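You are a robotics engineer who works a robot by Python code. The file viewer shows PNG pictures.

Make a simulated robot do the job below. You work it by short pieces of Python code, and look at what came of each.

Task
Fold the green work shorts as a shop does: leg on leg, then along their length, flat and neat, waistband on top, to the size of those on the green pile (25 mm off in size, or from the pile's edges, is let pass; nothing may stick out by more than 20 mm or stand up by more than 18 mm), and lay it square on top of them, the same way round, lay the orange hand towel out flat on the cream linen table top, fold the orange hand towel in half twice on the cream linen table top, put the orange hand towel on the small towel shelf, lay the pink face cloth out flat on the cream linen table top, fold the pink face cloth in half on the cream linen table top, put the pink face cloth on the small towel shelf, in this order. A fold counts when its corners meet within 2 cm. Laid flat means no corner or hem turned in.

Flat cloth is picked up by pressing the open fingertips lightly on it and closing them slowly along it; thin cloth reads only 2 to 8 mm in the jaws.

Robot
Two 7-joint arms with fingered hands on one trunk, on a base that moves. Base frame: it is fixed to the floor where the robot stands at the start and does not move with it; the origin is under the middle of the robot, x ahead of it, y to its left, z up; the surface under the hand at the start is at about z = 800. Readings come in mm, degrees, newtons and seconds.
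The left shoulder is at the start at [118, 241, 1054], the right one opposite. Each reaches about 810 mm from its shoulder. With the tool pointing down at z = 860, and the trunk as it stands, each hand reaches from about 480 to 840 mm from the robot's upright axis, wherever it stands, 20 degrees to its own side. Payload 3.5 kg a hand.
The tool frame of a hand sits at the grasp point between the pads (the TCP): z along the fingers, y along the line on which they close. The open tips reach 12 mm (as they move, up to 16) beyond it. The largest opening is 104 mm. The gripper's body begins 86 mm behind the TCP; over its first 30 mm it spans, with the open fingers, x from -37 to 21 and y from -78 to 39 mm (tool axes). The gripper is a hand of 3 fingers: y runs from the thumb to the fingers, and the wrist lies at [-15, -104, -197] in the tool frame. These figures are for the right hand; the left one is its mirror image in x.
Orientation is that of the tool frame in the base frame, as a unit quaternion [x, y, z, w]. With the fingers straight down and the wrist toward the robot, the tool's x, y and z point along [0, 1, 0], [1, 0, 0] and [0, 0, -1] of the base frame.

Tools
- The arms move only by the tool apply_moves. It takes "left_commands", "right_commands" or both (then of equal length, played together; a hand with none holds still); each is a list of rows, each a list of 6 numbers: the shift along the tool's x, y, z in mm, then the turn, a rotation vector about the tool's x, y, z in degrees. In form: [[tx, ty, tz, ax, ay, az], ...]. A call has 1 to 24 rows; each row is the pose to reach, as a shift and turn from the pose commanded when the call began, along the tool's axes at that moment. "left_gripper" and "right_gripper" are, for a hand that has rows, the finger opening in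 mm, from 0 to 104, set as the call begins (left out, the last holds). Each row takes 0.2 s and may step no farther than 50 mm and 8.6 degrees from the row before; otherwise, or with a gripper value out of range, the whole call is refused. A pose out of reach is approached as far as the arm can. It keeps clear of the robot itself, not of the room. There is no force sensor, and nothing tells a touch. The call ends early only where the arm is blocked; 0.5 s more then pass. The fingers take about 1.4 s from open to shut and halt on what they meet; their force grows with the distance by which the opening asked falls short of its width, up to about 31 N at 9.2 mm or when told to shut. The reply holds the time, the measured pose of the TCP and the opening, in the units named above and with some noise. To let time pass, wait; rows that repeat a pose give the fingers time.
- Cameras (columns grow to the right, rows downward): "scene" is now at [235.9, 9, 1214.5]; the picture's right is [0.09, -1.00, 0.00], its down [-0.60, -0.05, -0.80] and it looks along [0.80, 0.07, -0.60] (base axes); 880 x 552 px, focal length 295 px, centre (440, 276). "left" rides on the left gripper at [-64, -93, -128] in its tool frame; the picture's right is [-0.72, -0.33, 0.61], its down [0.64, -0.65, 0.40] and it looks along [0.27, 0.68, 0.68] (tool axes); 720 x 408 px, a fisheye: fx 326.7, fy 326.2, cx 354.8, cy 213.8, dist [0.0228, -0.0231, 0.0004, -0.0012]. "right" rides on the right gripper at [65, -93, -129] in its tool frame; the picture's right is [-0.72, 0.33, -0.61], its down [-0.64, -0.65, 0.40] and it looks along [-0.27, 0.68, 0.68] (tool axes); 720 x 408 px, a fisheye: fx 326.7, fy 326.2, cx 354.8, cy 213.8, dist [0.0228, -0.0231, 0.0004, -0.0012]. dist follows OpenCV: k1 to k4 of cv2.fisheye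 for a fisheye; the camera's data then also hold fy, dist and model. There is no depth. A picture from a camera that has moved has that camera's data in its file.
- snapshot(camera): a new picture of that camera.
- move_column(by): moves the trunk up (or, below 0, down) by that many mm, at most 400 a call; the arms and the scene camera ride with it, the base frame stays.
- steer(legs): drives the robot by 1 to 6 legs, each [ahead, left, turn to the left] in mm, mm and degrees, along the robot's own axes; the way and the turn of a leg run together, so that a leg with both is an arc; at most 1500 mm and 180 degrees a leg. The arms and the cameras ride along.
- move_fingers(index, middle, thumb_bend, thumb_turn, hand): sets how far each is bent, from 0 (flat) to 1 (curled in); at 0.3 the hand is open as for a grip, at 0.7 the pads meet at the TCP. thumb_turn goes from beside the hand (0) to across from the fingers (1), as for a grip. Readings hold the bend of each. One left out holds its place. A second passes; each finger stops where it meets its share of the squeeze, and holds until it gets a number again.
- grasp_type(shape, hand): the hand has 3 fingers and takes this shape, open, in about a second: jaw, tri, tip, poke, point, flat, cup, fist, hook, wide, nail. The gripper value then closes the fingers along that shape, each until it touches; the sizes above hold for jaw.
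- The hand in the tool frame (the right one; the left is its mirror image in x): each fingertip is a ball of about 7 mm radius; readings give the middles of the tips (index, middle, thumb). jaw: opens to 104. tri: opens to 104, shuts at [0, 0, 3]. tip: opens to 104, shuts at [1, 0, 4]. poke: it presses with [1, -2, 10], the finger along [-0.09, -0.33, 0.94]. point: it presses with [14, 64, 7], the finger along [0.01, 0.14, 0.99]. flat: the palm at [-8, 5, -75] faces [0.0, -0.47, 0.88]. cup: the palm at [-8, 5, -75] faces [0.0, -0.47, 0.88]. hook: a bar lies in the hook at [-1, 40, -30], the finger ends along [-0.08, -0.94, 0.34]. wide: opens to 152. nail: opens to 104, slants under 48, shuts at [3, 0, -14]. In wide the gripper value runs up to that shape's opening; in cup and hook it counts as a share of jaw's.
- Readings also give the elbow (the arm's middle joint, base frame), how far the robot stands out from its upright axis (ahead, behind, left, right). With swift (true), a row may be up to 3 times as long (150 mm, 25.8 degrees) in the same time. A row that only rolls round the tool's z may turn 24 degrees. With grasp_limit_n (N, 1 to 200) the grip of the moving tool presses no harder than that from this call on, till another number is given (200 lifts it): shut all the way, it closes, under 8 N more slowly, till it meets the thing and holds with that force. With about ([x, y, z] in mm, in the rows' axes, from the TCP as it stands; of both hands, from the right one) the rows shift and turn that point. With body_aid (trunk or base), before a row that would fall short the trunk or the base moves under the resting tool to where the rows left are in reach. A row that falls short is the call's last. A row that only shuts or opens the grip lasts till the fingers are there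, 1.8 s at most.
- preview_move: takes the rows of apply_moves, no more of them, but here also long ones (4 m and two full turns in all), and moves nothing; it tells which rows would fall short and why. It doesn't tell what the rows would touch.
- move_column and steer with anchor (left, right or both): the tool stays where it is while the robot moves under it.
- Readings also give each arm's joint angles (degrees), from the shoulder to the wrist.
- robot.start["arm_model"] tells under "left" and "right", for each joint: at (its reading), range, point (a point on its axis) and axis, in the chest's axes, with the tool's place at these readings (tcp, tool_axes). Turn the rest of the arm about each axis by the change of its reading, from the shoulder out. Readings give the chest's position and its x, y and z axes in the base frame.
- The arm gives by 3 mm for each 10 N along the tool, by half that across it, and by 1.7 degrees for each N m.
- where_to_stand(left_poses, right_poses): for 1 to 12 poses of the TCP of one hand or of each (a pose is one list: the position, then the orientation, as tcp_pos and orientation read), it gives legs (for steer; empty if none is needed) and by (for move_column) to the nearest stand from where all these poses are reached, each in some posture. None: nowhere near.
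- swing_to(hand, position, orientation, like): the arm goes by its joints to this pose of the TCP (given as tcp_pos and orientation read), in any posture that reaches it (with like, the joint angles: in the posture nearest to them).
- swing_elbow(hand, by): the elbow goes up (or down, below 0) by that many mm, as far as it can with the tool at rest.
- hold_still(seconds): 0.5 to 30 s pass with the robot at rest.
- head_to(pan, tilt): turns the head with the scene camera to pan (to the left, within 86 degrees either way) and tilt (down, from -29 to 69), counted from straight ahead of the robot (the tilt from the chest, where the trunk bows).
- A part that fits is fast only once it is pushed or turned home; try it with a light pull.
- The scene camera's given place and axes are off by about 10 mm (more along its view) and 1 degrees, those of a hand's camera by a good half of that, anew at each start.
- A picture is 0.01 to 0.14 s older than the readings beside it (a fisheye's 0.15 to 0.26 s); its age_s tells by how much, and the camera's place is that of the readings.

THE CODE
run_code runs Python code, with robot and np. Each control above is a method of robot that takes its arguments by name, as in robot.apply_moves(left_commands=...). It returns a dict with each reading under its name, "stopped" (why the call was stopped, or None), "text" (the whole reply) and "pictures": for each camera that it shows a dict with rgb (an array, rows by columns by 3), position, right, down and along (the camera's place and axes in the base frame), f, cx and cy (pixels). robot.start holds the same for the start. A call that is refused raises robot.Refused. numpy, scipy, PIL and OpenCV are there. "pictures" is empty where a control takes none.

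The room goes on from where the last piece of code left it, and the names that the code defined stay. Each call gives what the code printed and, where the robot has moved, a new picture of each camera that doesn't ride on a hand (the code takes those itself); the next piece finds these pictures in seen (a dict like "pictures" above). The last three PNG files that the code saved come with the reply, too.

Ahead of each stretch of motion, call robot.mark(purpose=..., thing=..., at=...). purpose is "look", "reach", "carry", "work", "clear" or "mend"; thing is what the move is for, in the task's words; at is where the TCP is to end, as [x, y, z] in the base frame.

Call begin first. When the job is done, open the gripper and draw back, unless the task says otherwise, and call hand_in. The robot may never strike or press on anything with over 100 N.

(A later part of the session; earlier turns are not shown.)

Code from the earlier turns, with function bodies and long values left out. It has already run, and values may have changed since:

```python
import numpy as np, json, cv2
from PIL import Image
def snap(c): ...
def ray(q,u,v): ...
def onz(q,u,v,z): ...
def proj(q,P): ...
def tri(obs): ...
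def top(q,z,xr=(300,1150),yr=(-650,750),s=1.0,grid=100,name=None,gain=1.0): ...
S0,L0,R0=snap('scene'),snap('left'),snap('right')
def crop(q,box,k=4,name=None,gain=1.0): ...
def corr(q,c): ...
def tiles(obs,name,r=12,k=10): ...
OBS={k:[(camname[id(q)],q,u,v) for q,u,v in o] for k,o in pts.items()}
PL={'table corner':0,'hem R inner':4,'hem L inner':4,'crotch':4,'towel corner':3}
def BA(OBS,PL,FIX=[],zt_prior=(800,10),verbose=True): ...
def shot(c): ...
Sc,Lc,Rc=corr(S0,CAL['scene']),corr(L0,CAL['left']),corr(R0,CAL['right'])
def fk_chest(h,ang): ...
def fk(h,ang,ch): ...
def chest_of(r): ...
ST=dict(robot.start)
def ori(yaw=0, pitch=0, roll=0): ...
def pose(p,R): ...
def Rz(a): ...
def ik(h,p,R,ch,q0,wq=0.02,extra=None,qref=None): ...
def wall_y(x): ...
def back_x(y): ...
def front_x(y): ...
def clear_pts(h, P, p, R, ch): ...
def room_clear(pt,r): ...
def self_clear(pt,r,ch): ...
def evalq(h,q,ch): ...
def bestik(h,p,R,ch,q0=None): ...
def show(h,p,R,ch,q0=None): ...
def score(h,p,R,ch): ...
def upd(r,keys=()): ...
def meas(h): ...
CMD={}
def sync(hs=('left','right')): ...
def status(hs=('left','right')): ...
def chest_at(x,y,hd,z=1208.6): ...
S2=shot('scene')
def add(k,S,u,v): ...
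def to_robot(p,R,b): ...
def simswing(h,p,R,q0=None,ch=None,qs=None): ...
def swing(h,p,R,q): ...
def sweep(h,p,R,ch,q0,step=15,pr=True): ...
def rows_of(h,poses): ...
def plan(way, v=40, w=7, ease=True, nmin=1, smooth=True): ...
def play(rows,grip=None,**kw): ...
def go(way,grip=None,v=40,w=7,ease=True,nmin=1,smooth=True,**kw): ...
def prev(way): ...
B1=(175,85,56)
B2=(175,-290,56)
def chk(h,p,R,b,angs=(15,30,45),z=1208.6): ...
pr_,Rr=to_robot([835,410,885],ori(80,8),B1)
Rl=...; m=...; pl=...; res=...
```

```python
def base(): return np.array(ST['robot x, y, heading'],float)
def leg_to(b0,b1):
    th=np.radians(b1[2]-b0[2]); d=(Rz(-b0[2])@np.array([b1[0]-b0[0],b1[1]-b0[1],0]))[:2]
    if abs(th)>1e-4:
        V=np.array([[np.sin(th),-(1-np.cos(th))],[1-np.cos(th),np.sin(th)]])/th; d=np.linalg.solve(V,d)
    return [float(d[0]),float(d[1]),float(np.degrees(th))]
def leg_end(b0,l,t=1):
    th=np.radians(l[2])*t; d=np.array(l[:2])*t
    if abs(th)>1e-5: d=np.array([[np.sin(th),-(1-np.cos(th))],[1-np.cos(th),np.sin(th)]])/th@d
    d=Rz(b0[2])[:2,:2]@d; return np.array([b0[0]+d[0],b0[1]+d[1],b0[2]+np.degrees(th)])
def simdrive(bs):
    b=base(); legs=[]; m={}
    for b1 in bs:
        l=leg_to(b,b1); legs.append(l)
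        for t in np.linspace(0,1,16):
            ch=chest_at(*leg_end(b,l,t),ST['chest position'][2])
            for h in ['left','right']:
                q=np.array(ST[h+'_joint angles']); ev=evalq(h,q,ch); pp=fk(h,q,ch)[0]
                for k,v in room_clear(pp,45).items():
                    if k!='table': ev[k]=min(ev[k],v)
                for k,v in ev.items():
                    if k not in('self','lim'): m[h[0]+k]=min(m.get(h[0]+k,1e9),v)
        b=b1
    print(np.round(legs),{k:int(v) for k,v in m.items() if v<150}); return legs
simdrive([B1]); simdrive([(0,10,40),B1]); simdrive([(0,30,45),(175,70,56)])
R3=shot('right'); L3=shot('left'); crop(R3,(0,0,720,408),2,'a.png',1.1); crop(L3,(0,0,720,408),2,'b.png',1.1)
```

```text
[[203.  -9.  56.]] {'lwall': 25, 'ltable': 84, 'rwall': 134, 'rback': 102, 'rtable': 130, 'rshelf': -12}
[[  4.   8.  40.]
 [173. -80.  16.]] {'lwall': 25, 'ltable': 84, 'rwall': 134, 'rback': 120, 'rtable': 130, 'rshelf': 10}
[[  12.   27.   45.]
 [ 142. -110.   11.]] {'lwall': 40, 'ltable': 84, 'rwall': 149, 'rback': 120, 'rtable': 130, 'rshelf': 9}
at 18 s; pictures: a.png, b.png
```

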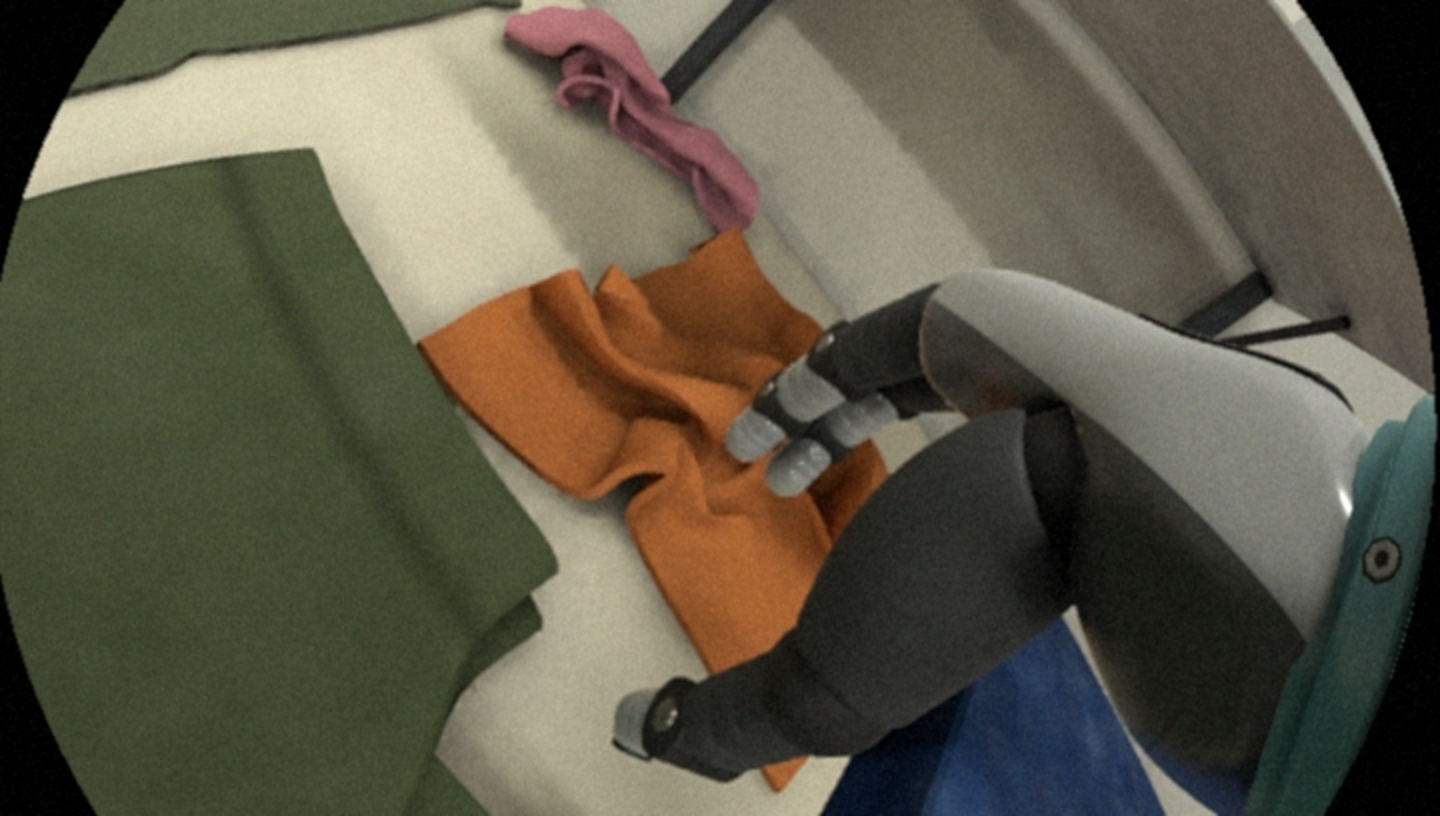

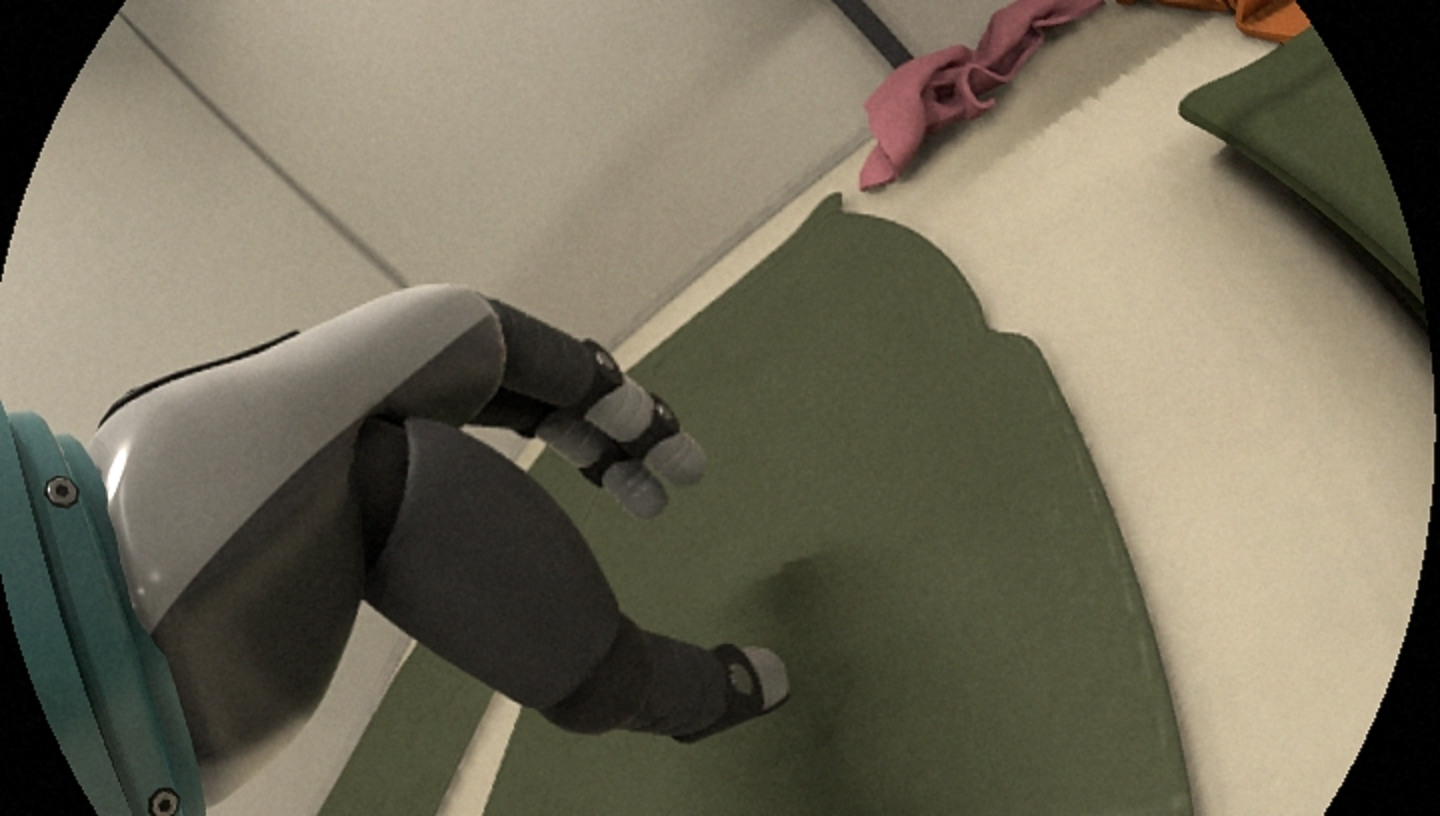

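```python
legs=simdrive([(-15,50,56),(175,75,56)])
def drive(legs,**kw):
    r=upd(robot.steer(legs=legs,**kw)); sync()
    extra=[l for l in r['text'].split('\n') if not any(l.startswith(x) for x in ('time_s','left_','right_','trunk travel','robot x','stands out','chest','head pan','left joints','right joints'))]
    if extra: print('NOTE',extra)
    return r
```

```text
[[  11.   51.   56.]
 [ 127. -144.    0.]] {'lwall': 35, 'ltable': 84, 'rwall': 144, 'rback': 120, 'rtable': 130, 'rshelf': 14}
at 18 s; pictures: none, as the robot has not moved
```

```python
p,R=CMD['right']; go({'right':[(p+np.array([-65,35,0]),R)]},grip={'right':55}); status(['right'])
legs=simdrive([(10,40,50),(175,72,56)])
```

```text
NOTE ["right joints allow a turn about the tool's z of: [170.0, -80.0]"]
r p [ 572.8 -330.4  885.4] open 54.8 q [ 30  34  -5  91  50 -69 -19] elb [191.0, -405.0, 985.0] dev [-0.7  0.   0.4] 0.1deg
   tips [[5.6, 34.0, 3.8], [-10.5, 34.8, 4.3], [0.7, -34.5, 2.6]]
t 19.7 base [-1.1, 1.6, -0.2] chest [45.0, -0.0, 1208.7] head [-7.9, 52.1]
[[  27.   31.   50.]
 [ 125. -113.    6.]] {'lwall': 38, 'ltable': 84, 'rtable': 131, 'rshelf': 67}
at 20 s; pictures: scene
```

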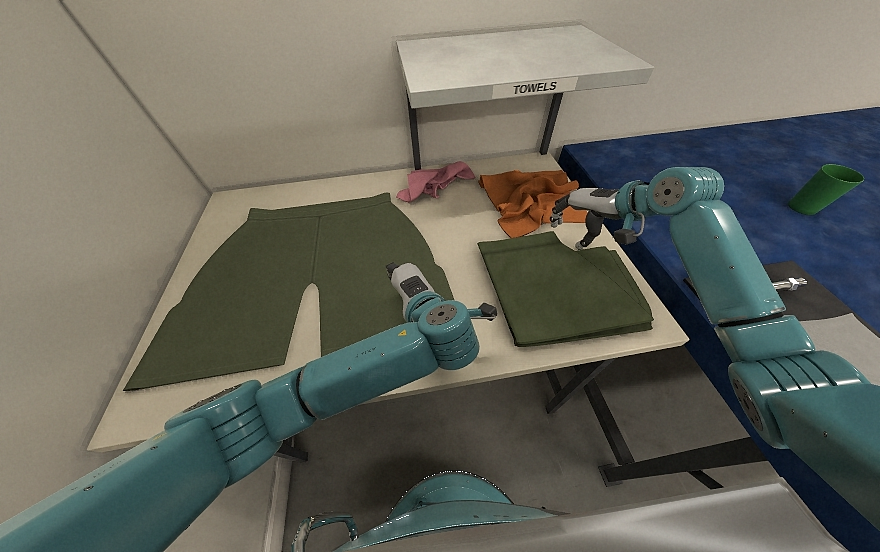

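```python
def minclear(bs):
    b=base(); m=1e9
    for b1 in bs:
        l=leg_to(b,b1)
        for t in np.linspace(0,1,16):
            ch=chest_at(*leg_end(b,l,t),ST['chest position'][2])
            for h in ['left','right']: m=min(m,evalq(h,np.array(ST[h+'_joint angles']),ch)['shelf'])
        b=b1
    return m
if minclear([(10,40,50),(175,72,56)])>45:
    drive(legs); status()
    S4=shot('scene'); L4=shot('left'); R4=shot('right')
    top(S4,803,name='a.png',gain=1.3); crop(L4,(0,0,720,408),2,'b.png',1.2); crop(R4,(0,0,720,408),2,'c.png',1.2)
```

```text
l p [431.6 488.7 850. ] open 55.5 q [  44    4  -75   94  -26 -105   88] elb [122.0, 408.0, 967.0] dev [0. 0. 0.] 0.0deg
   tips [[-5.9, 34.6, 4.2], [10.9, 35.0, 4.0], [-0.8, -35.1, 3.0]]
r p [770.9 358.6 884.9] open 54.8 q [ 31  33  -5  91  50 -69 -19] elb [618.0, 1.0, 986.0] dev [0. 0. 0.] 0.0deg
   tips [[5.6, 34.0, 3.8], [-10.5, 34.8, 4.3], [0.7, -34.5, 2.6]]
t 23.7 base [176.4, 70.3, 55.7] chest [201.0, 106.7, 1208.7] head [-7.9, 52.1]
at 24 s; pictures: scene, a.png, b.png, c.png
```

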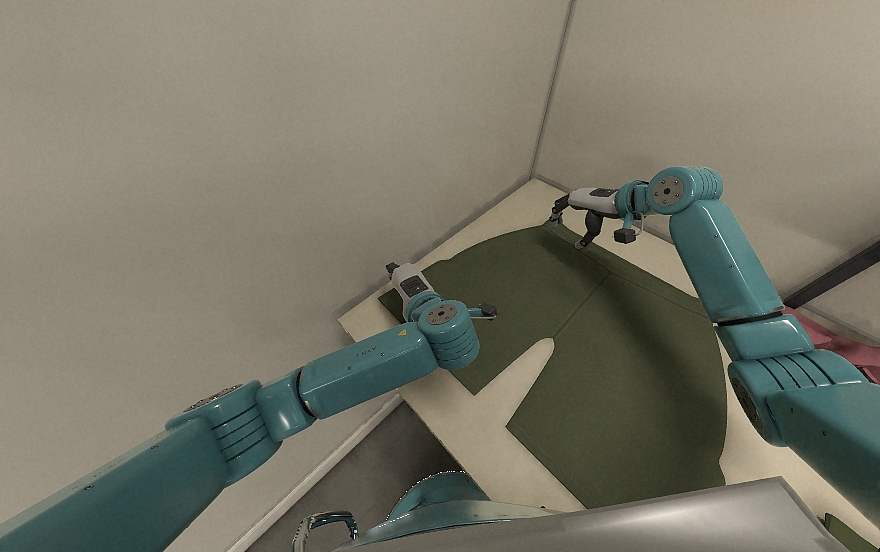

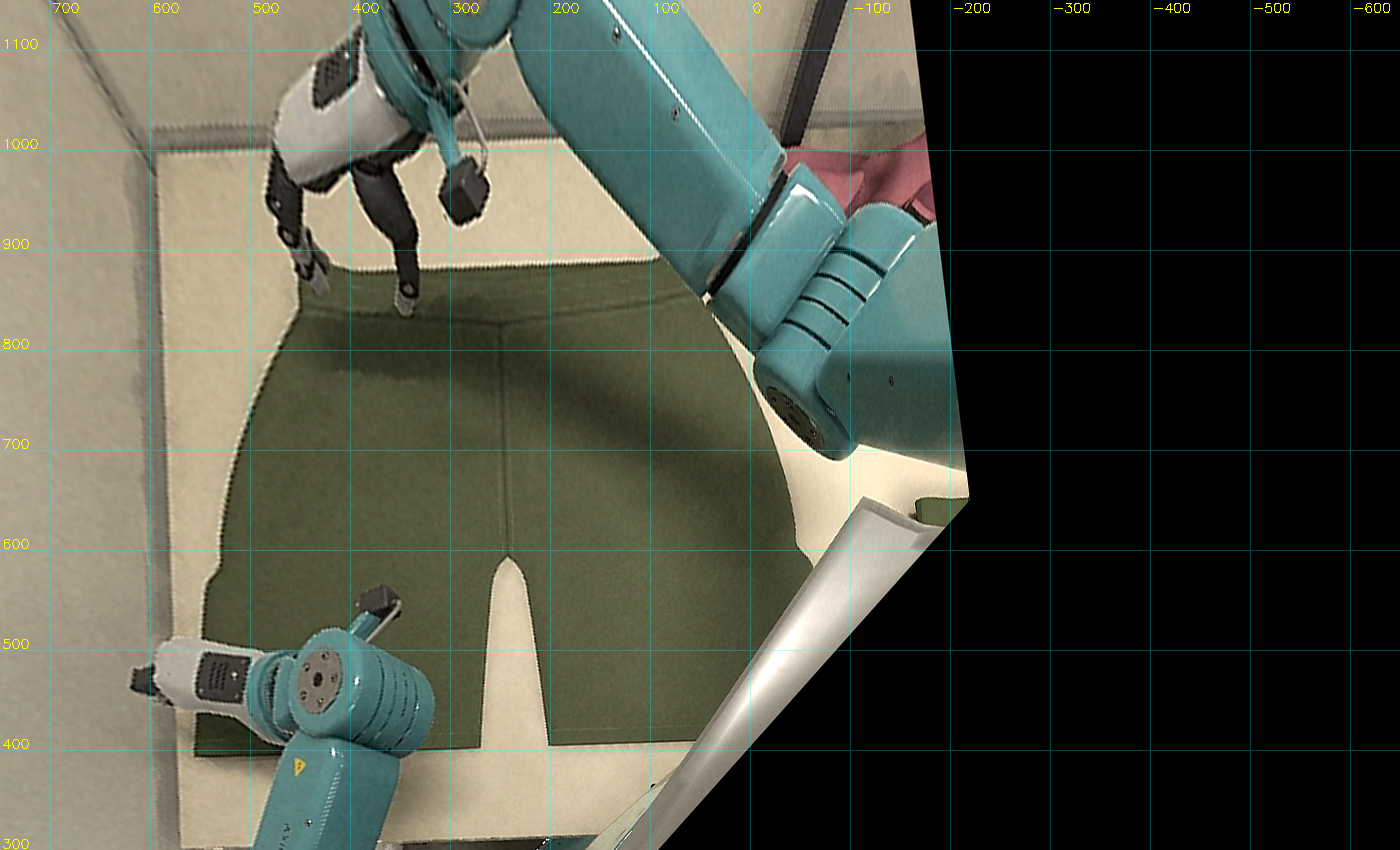

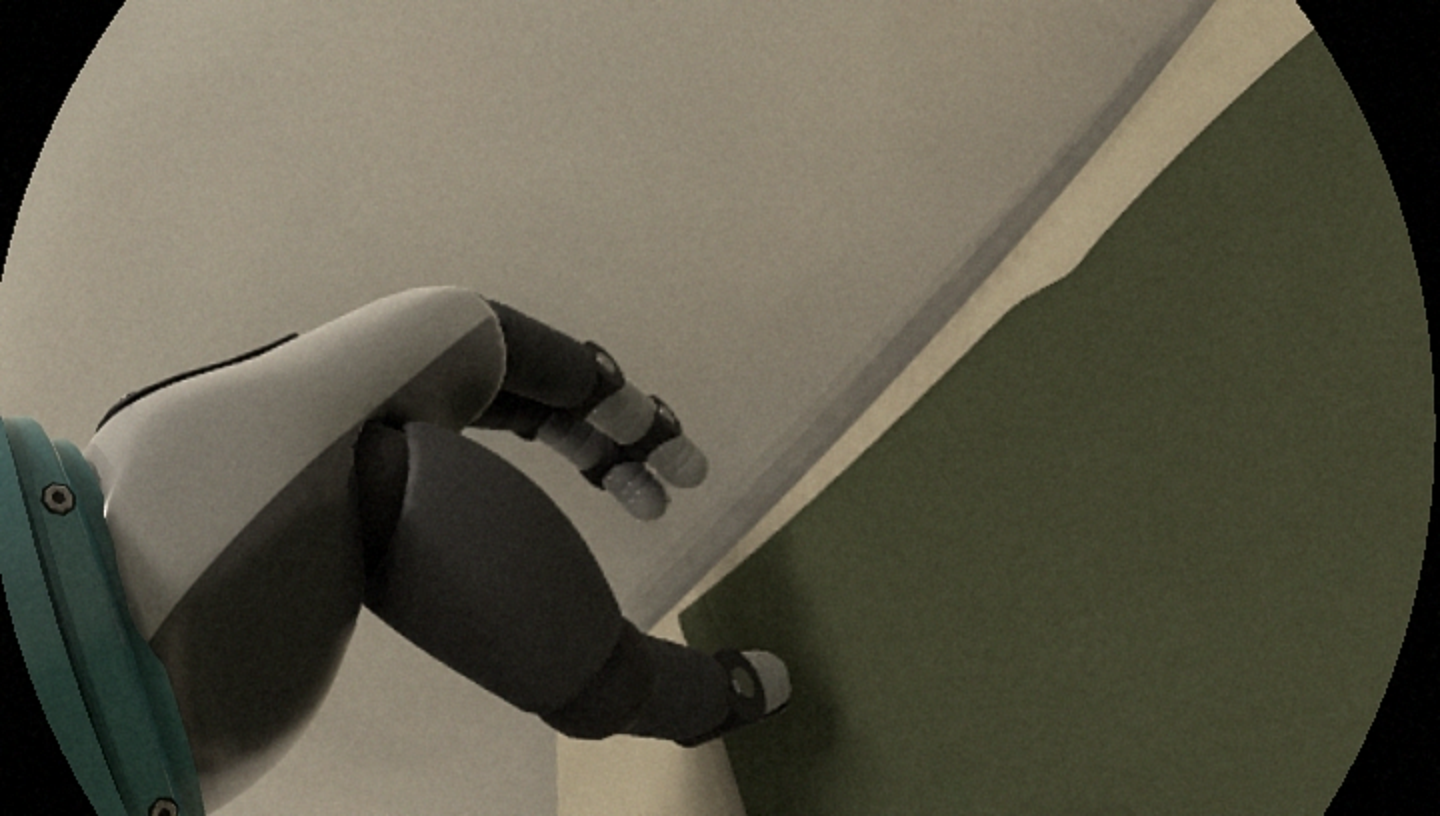

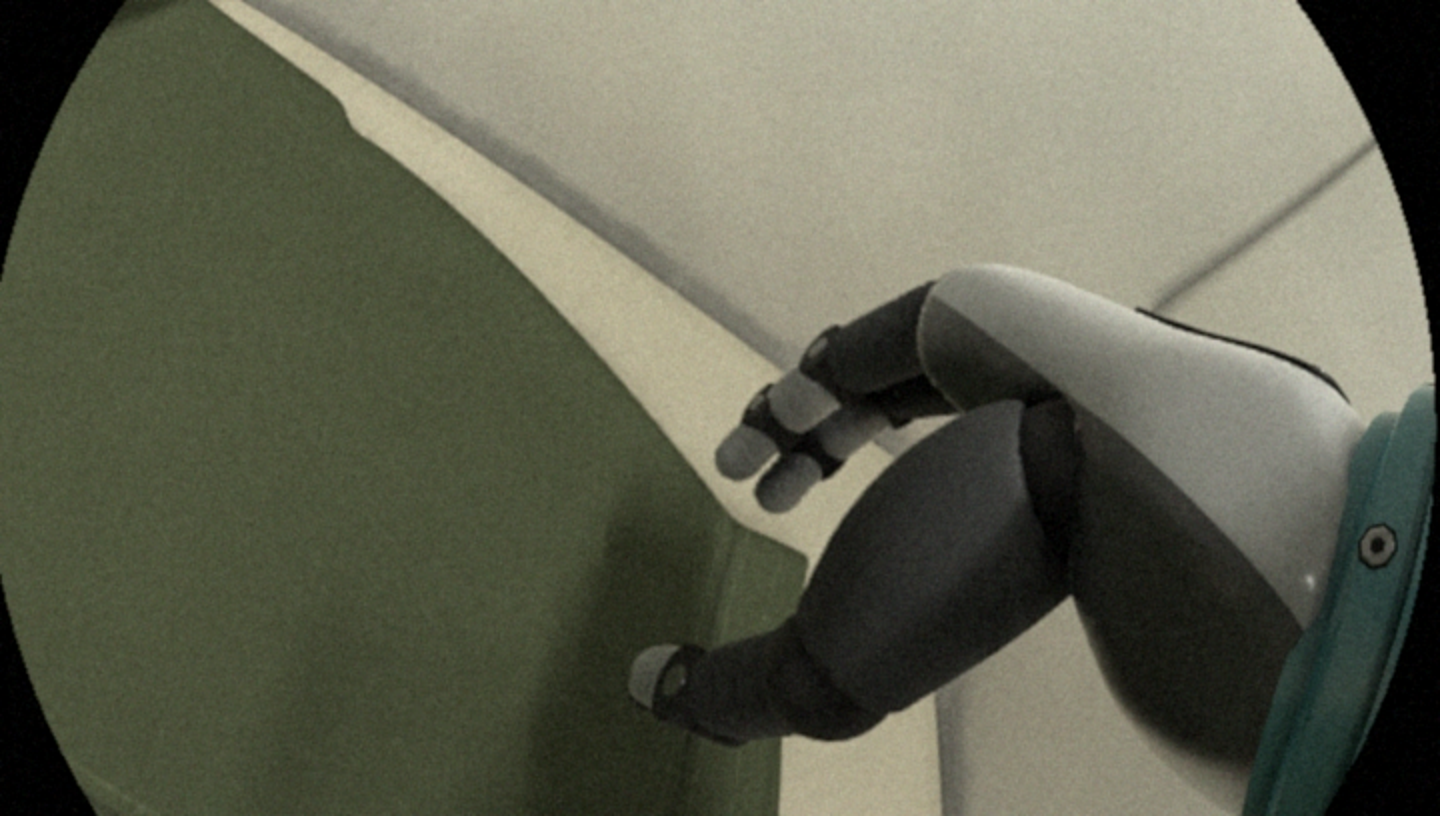

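```python
def tipsw(h):
    p,R=meas(h); return np.array(ST[h+'_fingertips'])@R.T+p
for h,q in [('left',L4),('right',R4)]:
    u,v=proj(q,tipsw(h)); print(h,np.c_[u,v].round(1)*2)
u,v=proj(S4,tipsw('right')); print(np.c_[u,v].round(1))
im=np.array(crop(S4,(520,160,660,280),8,gain=1.5))
p,R=meas('right')
for y in range(-60,81,20):
    P=np.array([[0,y,z] for z in (-130,12)])@R.T+p; u,v=proj(S4,P); a=((np.c_[u,v]-[520,160])*8).astype(int)
    cv2.line(im,tuple(map(int,a[0])),tuple(map(int,a[1])),(255,255,0),1); cv2.putText(im,str(y),tuple(map(int,a[1])),0,0.5,(255,0,0),1)
for t in tipsw('right'):
    u,v=proj(S4,t); cv2.circle(im,(int((u-520)*8),int((v-160)*8)),4,(255,0,0),-1)
Image.fromarray(im).save('a.png')
top(L4,806,xr=(330,640),yr=(420,640),s=3,grid=20,name='b.png',gain=1.5)
top(R4,808,xr=(720,930),yr=(330,560),s=3,grid=20,name='c.png',gain=1.5)
print(tri([(L4,680/2,615/2),(S2,247/2,779/2),(Sc,157/2,845/2),(S4,378,297)]))
print(tri([(R4,808/2,556/2),(S2,501/2,416/2),(Sc,614/2,487/2)]))
```

```text
left [[691.2 471.2]
 [651.8 504.6]
 [765.2 685.2]]
right [[730.2 451.2]
 [768.  483.2]
 [656.4 660.4]]
[[552.8 224.7]
 [557.8 221.9]
 [576.9 245.3]]
(array([391.6117255 , 551.53954765, 808.69466232]), [np.float64(1.1180223097293591), np.float64(1.077636768611766), np.float64(2.724641959438774), np.float64(3.7198845171690182)])
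(array([889.25304705, 454.07227573, 804.51742713]), [np.float64(1.374447465900907), np.float64(1.3523220987722886), np.float64(0.7301629111273115)])
at 24 s; pictures: a.png, b.png, c.png
```

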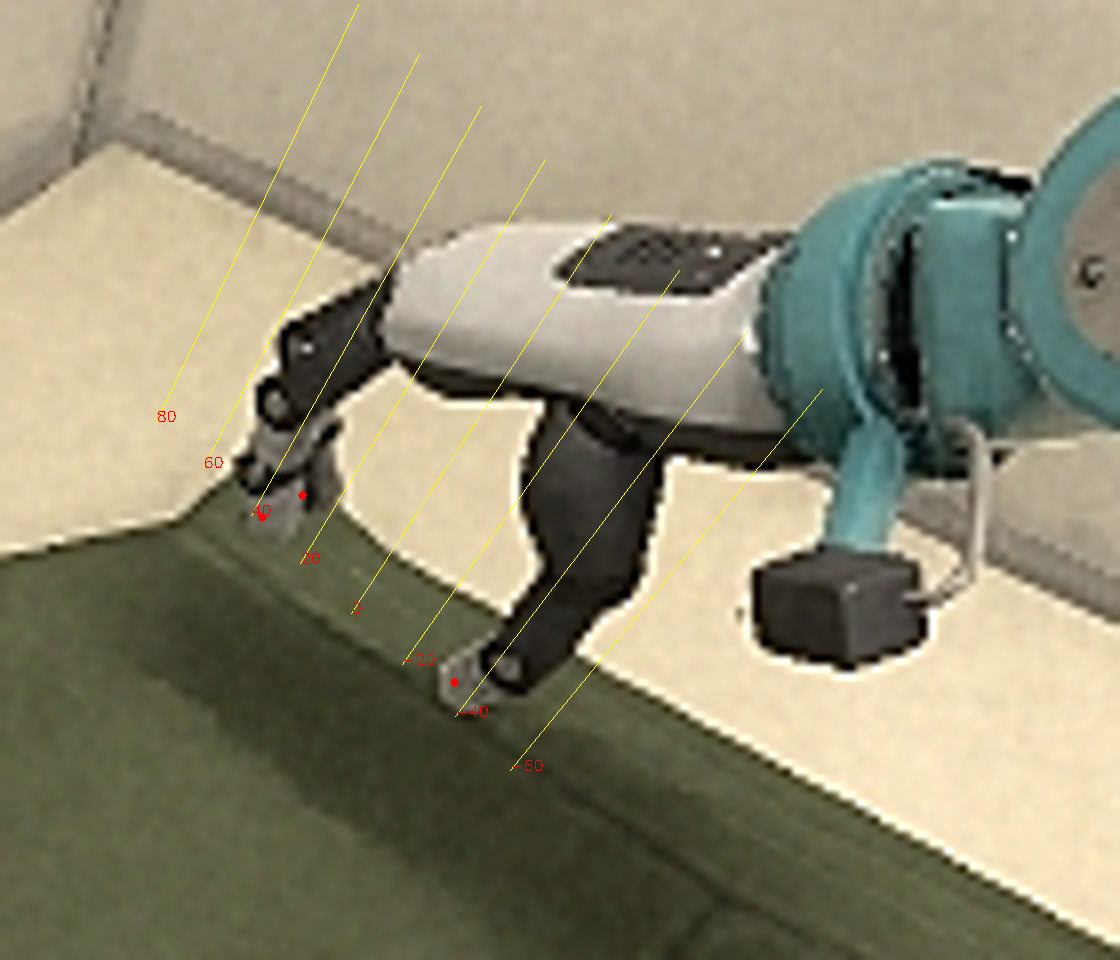

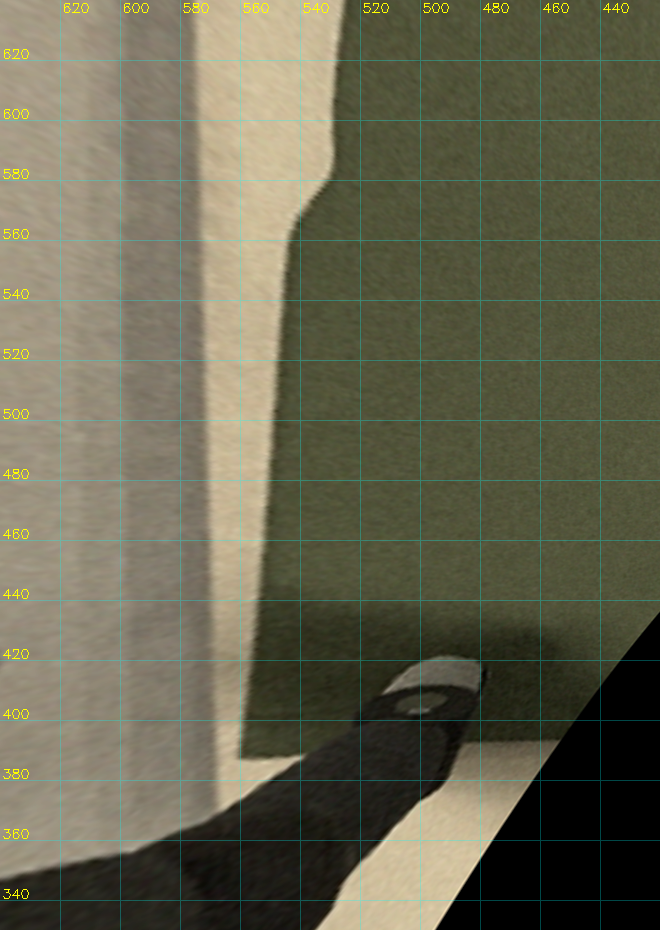

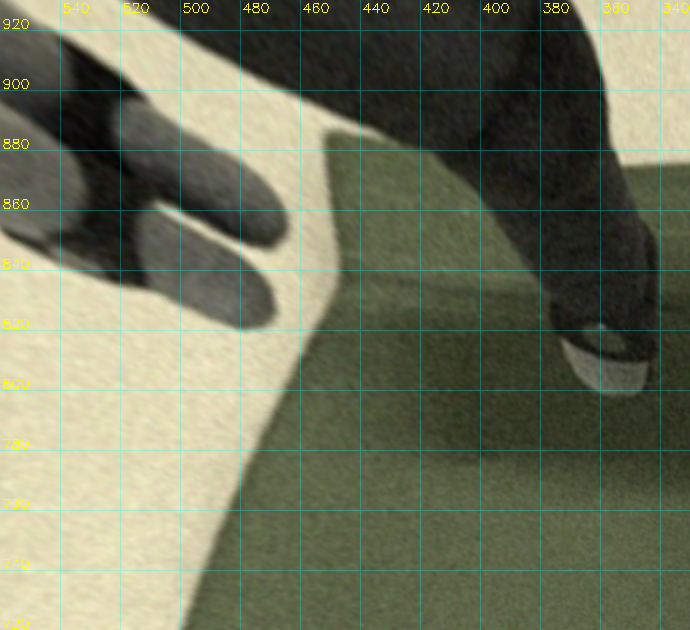

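```python
FIX=[]
for h,q,uv in [('left',L4,[(683,463),(641,494),(765,677)]),('right',R4,[(740,456),(779,489),(654,674)])]:
    for t,(u,v) in zip(tipsw(h),uv): FIX.append((h,q['raw'],u/2,v/2,t,1.5))
add('hem L outer',L4,680,615); add('waist L',R4,808,556); add('hem L outer',S4,756,594); add('crotch',S4,1104,676); add('hem L inner',S4,950,790); add('hem R inner',S4,1012,856); add('table corner',S4,1066,356)
add('pile far left',R3,316,149); add('pile waist R',R3,558,572); add('towel corner',R3,778,792); add('waist R',L3,838,192); add('pile far left',L3,1182,103)
CAL,ZT=BA(OBS,PL,FIX)
def re(q): 
    r=corr(q['raw'],CAL[q['cam']]); r['raw']=q['raw']; r['cam']=q['cam']; return r
S4,L4,R4,S2=re(S4),re(L4),re(R4),re(S2); Sc=corr(S0,CAL['scene'])
A=[];b=[]
for q,uvs in [(Sc,[(376/2,2/2),(470/2,235/2),(530/2,385/2)]),(S4,[(570,10),(552,90),(538,160)]),(S2,[(122/2,3/2),(270/2,190/2)]),(R4,[(1370/2,143/2),(1160/2,305/2)])]:
    for u,v in uvs:
        o,d=ray(q,u,v); n=np.array([-d[1],d[0]]); n/=np.linalg.norm(n); A.append(n); b.append(n@o[:2])
x=np.linalg.lstsq(np.array(A),np.array(b),rcond=None)[0]; print('wall corner',x,(np.array(A)@x-b).round(1))
print([onz(L4,u/2,v/2,800).round() for u,v in [(655,625),(850,440),(1215,3)]])
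```

```text
[[-1.61  3.69  5.3  -0.38 -1.49  0.89]
 [ 4.75  1.57  1.57  0.45 -0.3   0.37]
 [-3.81  0.51  3.2   0.06 -0.64  0.1 ]] zt 797.1 cost 60.55284545653984
hem R outer [414. -80. 804.]
hem R inner [404. 202. 801.]
hem L inner [402. 271. 801.]
waist R [884.  56. 810.]
waist L [872. 443. 817.]
crotch [589. 242. 802.]
table corner [996. 598. 797.]
pile far left [ 632. -151.  823.]
pile waist R [ 640. -343.  821.]
pile near left [ 370. -168.  819.]
towel corner [ 679. -468.  800.]
shelf FL [ 722.  -28. 1127.]
shelf BL [1018.  -17. 1127.]
hem L outer [391. 550. 808.]
shelf FR [ 736. -484. 1128.]
shelf BR [1014. -472. 1130.]
table FR [ 337. -506.  797.]
pile hem R [ 579. -450.  815.]
pile near R [ 377. -439.  826.]
wall corner [1009.1451838   611.10571958] [ 0.4  1.3  1.5 -5.1 -2.1  6.6 -2.1 -0.1 -1.   0.6]
[array([371., 572., 800.]), array([483., 569., 800.]), array([818., 585., 800.])]
at 24 s; pictures: none, as the robot has not moved
```

```python
def wall_y(x): return 611-(1009-x)*0.035
_play=play
def play(rows,grip=None,**kw):
    hs=list(rows); n=len(rows[hs[0]]); nc=int(np.ceil(n/24)); cuts=np.linspace(0,n,nc+1).round().astype(int); r=None
    tol=kw.pop('tol',12)
    for a,b in zip(cuts[:-1],cuts[1:]):
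        k=dict(kw)
        for h in hs:
            k[h+'_commands']=rows_of(h,rows[h][a:b])
            if grip and h in grip and a==0: k[h+'_gripper']=float(grip[h])
        r=upd(robot.apply_moves(**k))
        extra=[l for l in r['text'].split('\n') if not any(l.startswith(x) for x in ('time_s','left_','right_','trunk travel','robot x','stands out','chest','head pan','left joints','right joints'))]
        if extra: print('NOTE',extra)
        short=False
        for h in hs:
            CMD[h]=rows[h][b-1]
            if np.linalg.norm(meas(h)[0]-CMD[h][0])>tol: short=True
        if r.get('stopped') or short:
            print('SHORT/STOP',{h:(meas(h)[0]-CMD[h][0]).round(1) for h in hs}); sync(hs); raise RuntimeError('move ended short')
    return r
def okprev(way):
    k={h+'_commands':rows_of(h,way[h]) for h in way}
    t=robot.preview_move(**k)['text']; ok='every row is in reach' in t
    if not ok: print([l for l in t.split('\n') if 'fingertips' not in l])
    return ok
def look(name='',hand=True,gain=1.3,cams=('left','right')):
    out={c:shot(c) for c in ('scene','left','right')}
    if hand:
        ims=[np.array(crop(out[c],(150,60,600,408),2,gain=gain)) for c in cams]
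        Image.fromarray(np.hstack(ims)).save('hands.png')
    return out
way={'left':[([424,520,835],ori(92,5)),([422,528,818],ori(95,0))],'right':[([845,422,850],ori(84,3)),([858,430,822],ori(85,0))]}
if okprev(way):
    go(way,grip={'left':45,'right':45},v=30); status(); V=look()
```

```text
['right hand would fall short: row 2 (row 2: the arm is stretched; short by 12.0 mm and 1.0 degrees; the last pose is in reach with the trunk moved by -100.0 mm; with body_aid the robot looks for a place from which the rows are in reach)']
at 24 s; pictures: scene
```

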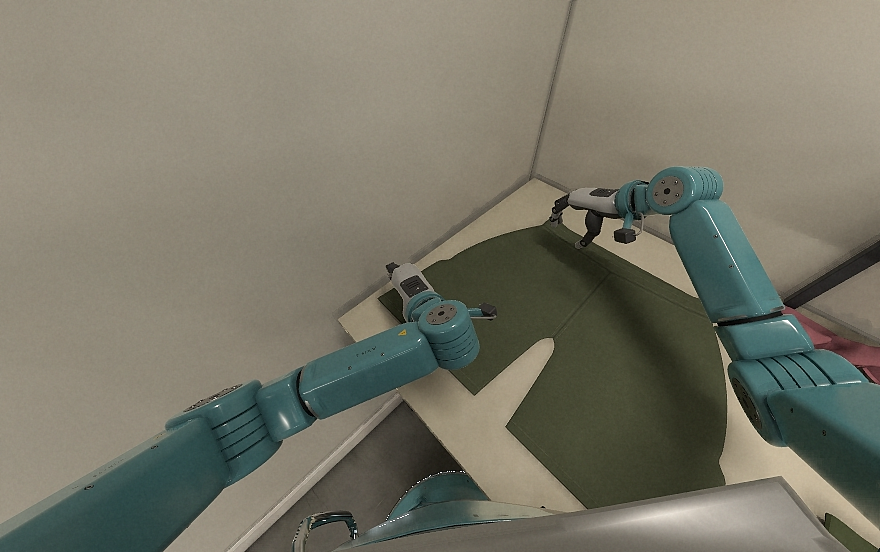

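```python
for o in [(80,0,-6),(76,0,-7),(74,0,-9)]:
    if okprev({'right':[([845,422,850],ori(78,3,-3)),([856,430,822],ori(*o)),([856,430,803],ori(*o))]}): break
print(o); oR=ori(*o); oL=ori(95,0)
way={'left':[([424,520,835],ori(92,5)),([422,528,818],oL)],'right':[([845,422,850],ori(78,3,-3)),([856,430,822],oR)]}
if okprev(way):
    go(way,grip={'left':45,'right':45},v=30); status(); V=look()
```

```text
(80, 0, -6)
l p [422. 528. 818.] open 44.5 q [  44    1  -54   82   -8 -104   86] elb [139.0, 407.0, 973.9] dev [0. 0. 0.] 0.4deg
   tips [[-6.0, 29.2, 3.6], [10.4, 30.3, 4.6], [-0.9, -30.4, 2.5]]
r p [856.3 429.9 822.6] open 44.5 q [ 62  21 -16  33  44 -53 -42] elb [634.0, 136.0, 1064.0] dev [ 0.3 -0.1  0.6] 0.2deg
   tips [[5.8, 29.4, 4.1], [-11.1, 29.0, 3.6], [0.1, -29.9, 3.1]]
t 25.3 base [176.9, 70.4, 55.7] chest [201.2, 106.6, 1208.8] head [-7.9, 52.1]
at 25 s; pictures: scene, hands.png
```

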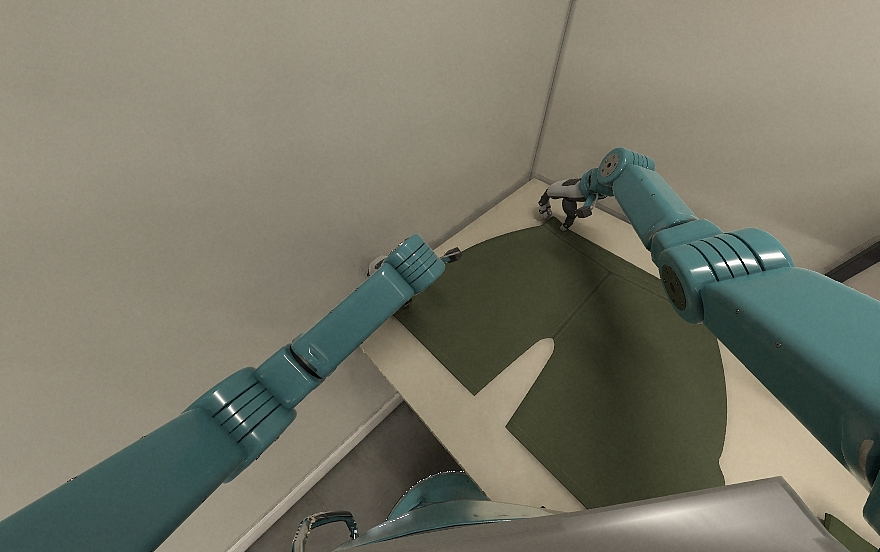

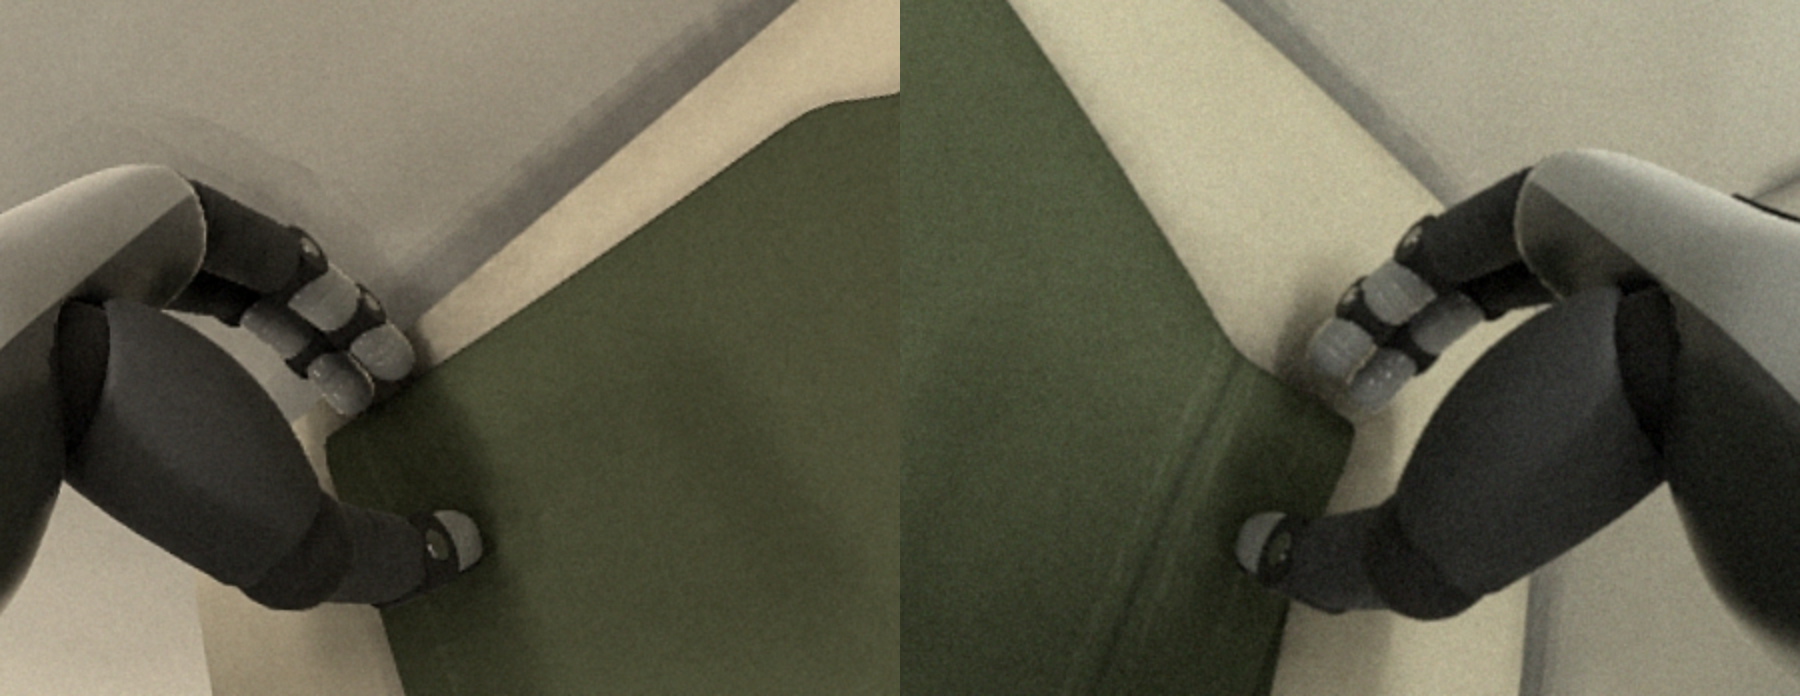

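```python
def setz(zs,**kw):
    return go({h:[(np.r_[CMD[h][0][:2],z],CMD[h][1])] for h,z in zs.items()},**kw)
setz({'left':809,'right':809},v=8); status(); print(tipsw('left')[:,2]-7,tipsw('right')[:,2]-7); V=look()
```

```text
l p [422.1 528.1 812.5] open 44.8 q [  44    0  -54   81   -8 -102   86] elb [139.0, 406.0, 974.0] dev [0.1 0.1 3.5] 0.4deg
   tips [[-6.0, 29.2, 3.6], [10.4, 30.3, 4.6], [-0.9, -30.4, 2.5]]
r p [856.1 430.6 813.2] open 45.0 q [ 63  20 -16  28  45 -51 -45] elb [632.0, 143.0, 1069.0] dev [0.1 0.6 4.2] 0.3deg
   tips [[5.8, 29.4, 4.1], [-11.1, 29.0, 3.6], [0.0, -31.7, 3.3]]
t 26.6 base [176.9, 70.5, 55.7] chest [200.3, 106.2, 1208.9] head [-7.9, 52.1]
[801.86945598 800.77012412 803.07413413] [801.42046063 803.75124422 803.00007336]
at 27 s; pictures: scene, hands.png
```

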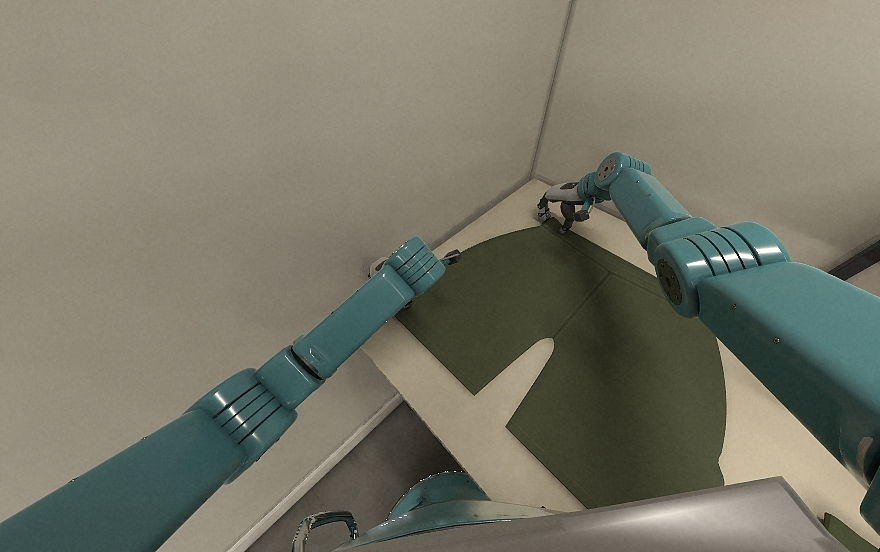

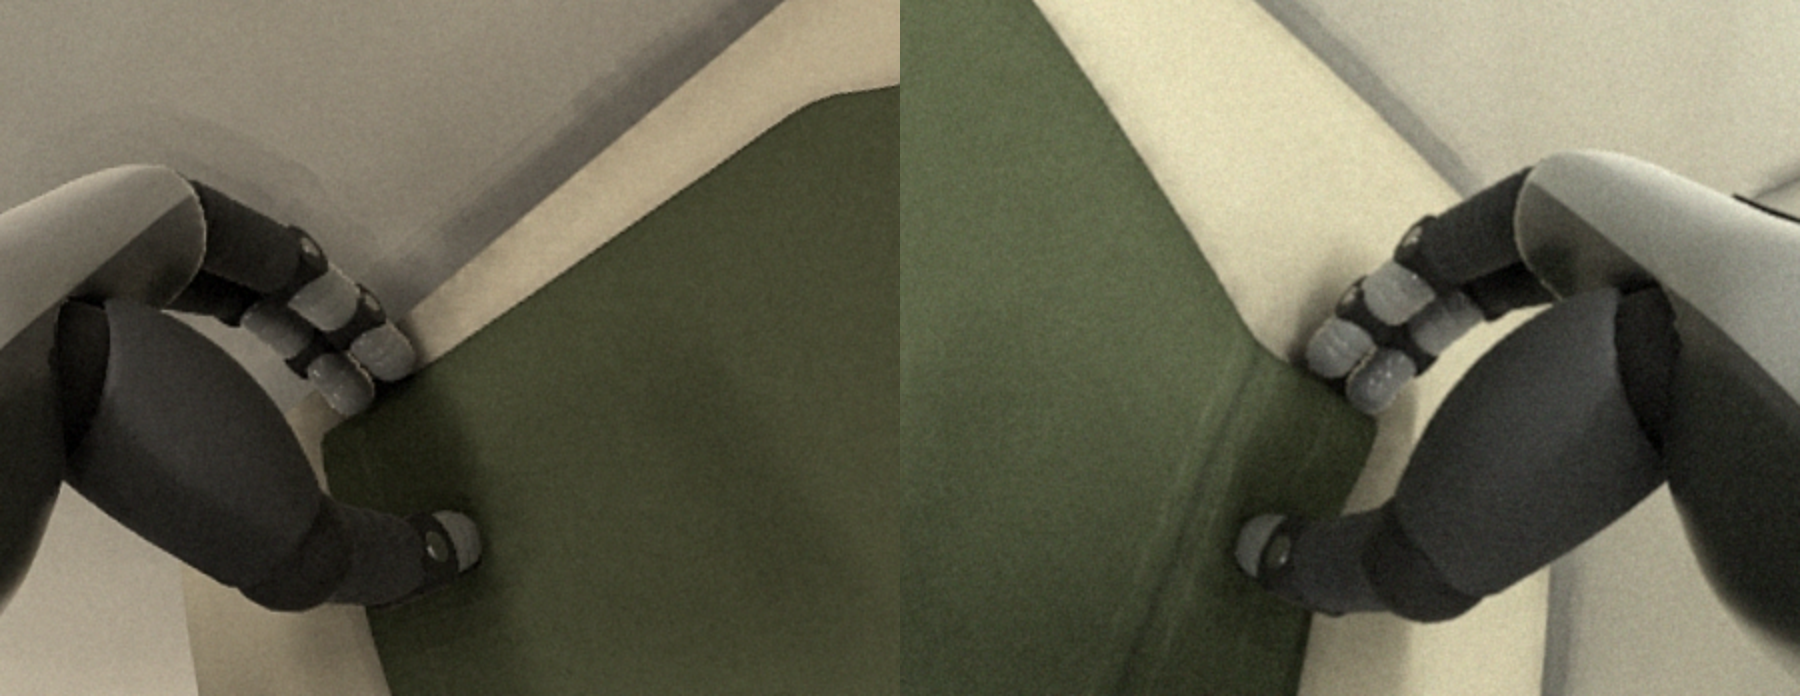

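```python
def grip(gs,n=1,**kw):
    return play({h:[CMD[h]]*n for h in gs},grip=gs,**kw)
setz({'left':810,'right':810.5},grip={'left':34,'right':34}); 
grip({'left':22,'right':22}); status(); V=look()
```

```text
l p [422.  528.1 811.2] open 16.0 q [  44    0  -55   81   -8 -102   86] elb [139.0, 406.0, 973.0] dev [0.  0.1 1.2] 0.3deg
   tips [[-6.2, 9.3, 1.4], [10.8, 10.8, 1.7], [-2.9, -6.3, -0.1]]
r p [855.9 430.7 811.9] open 15.2 q [ 63  20 -16  28  45 -51 -45] elb [632.0, 143.0, 1067.0] dev [-0.1  0.7  1.4] 0.1deg
   tips [[5.7, 10.9, 3.2], [-10.6, 13.2, 2.9], [1.4, -6.6, 0.3]]
t 28.1 base [176.9, 70.5, 55.7] chest [200.7, 106.6, 1208.8] head [-7.9, 52.1]
at 28 s; pictures: scene, hands.png
```

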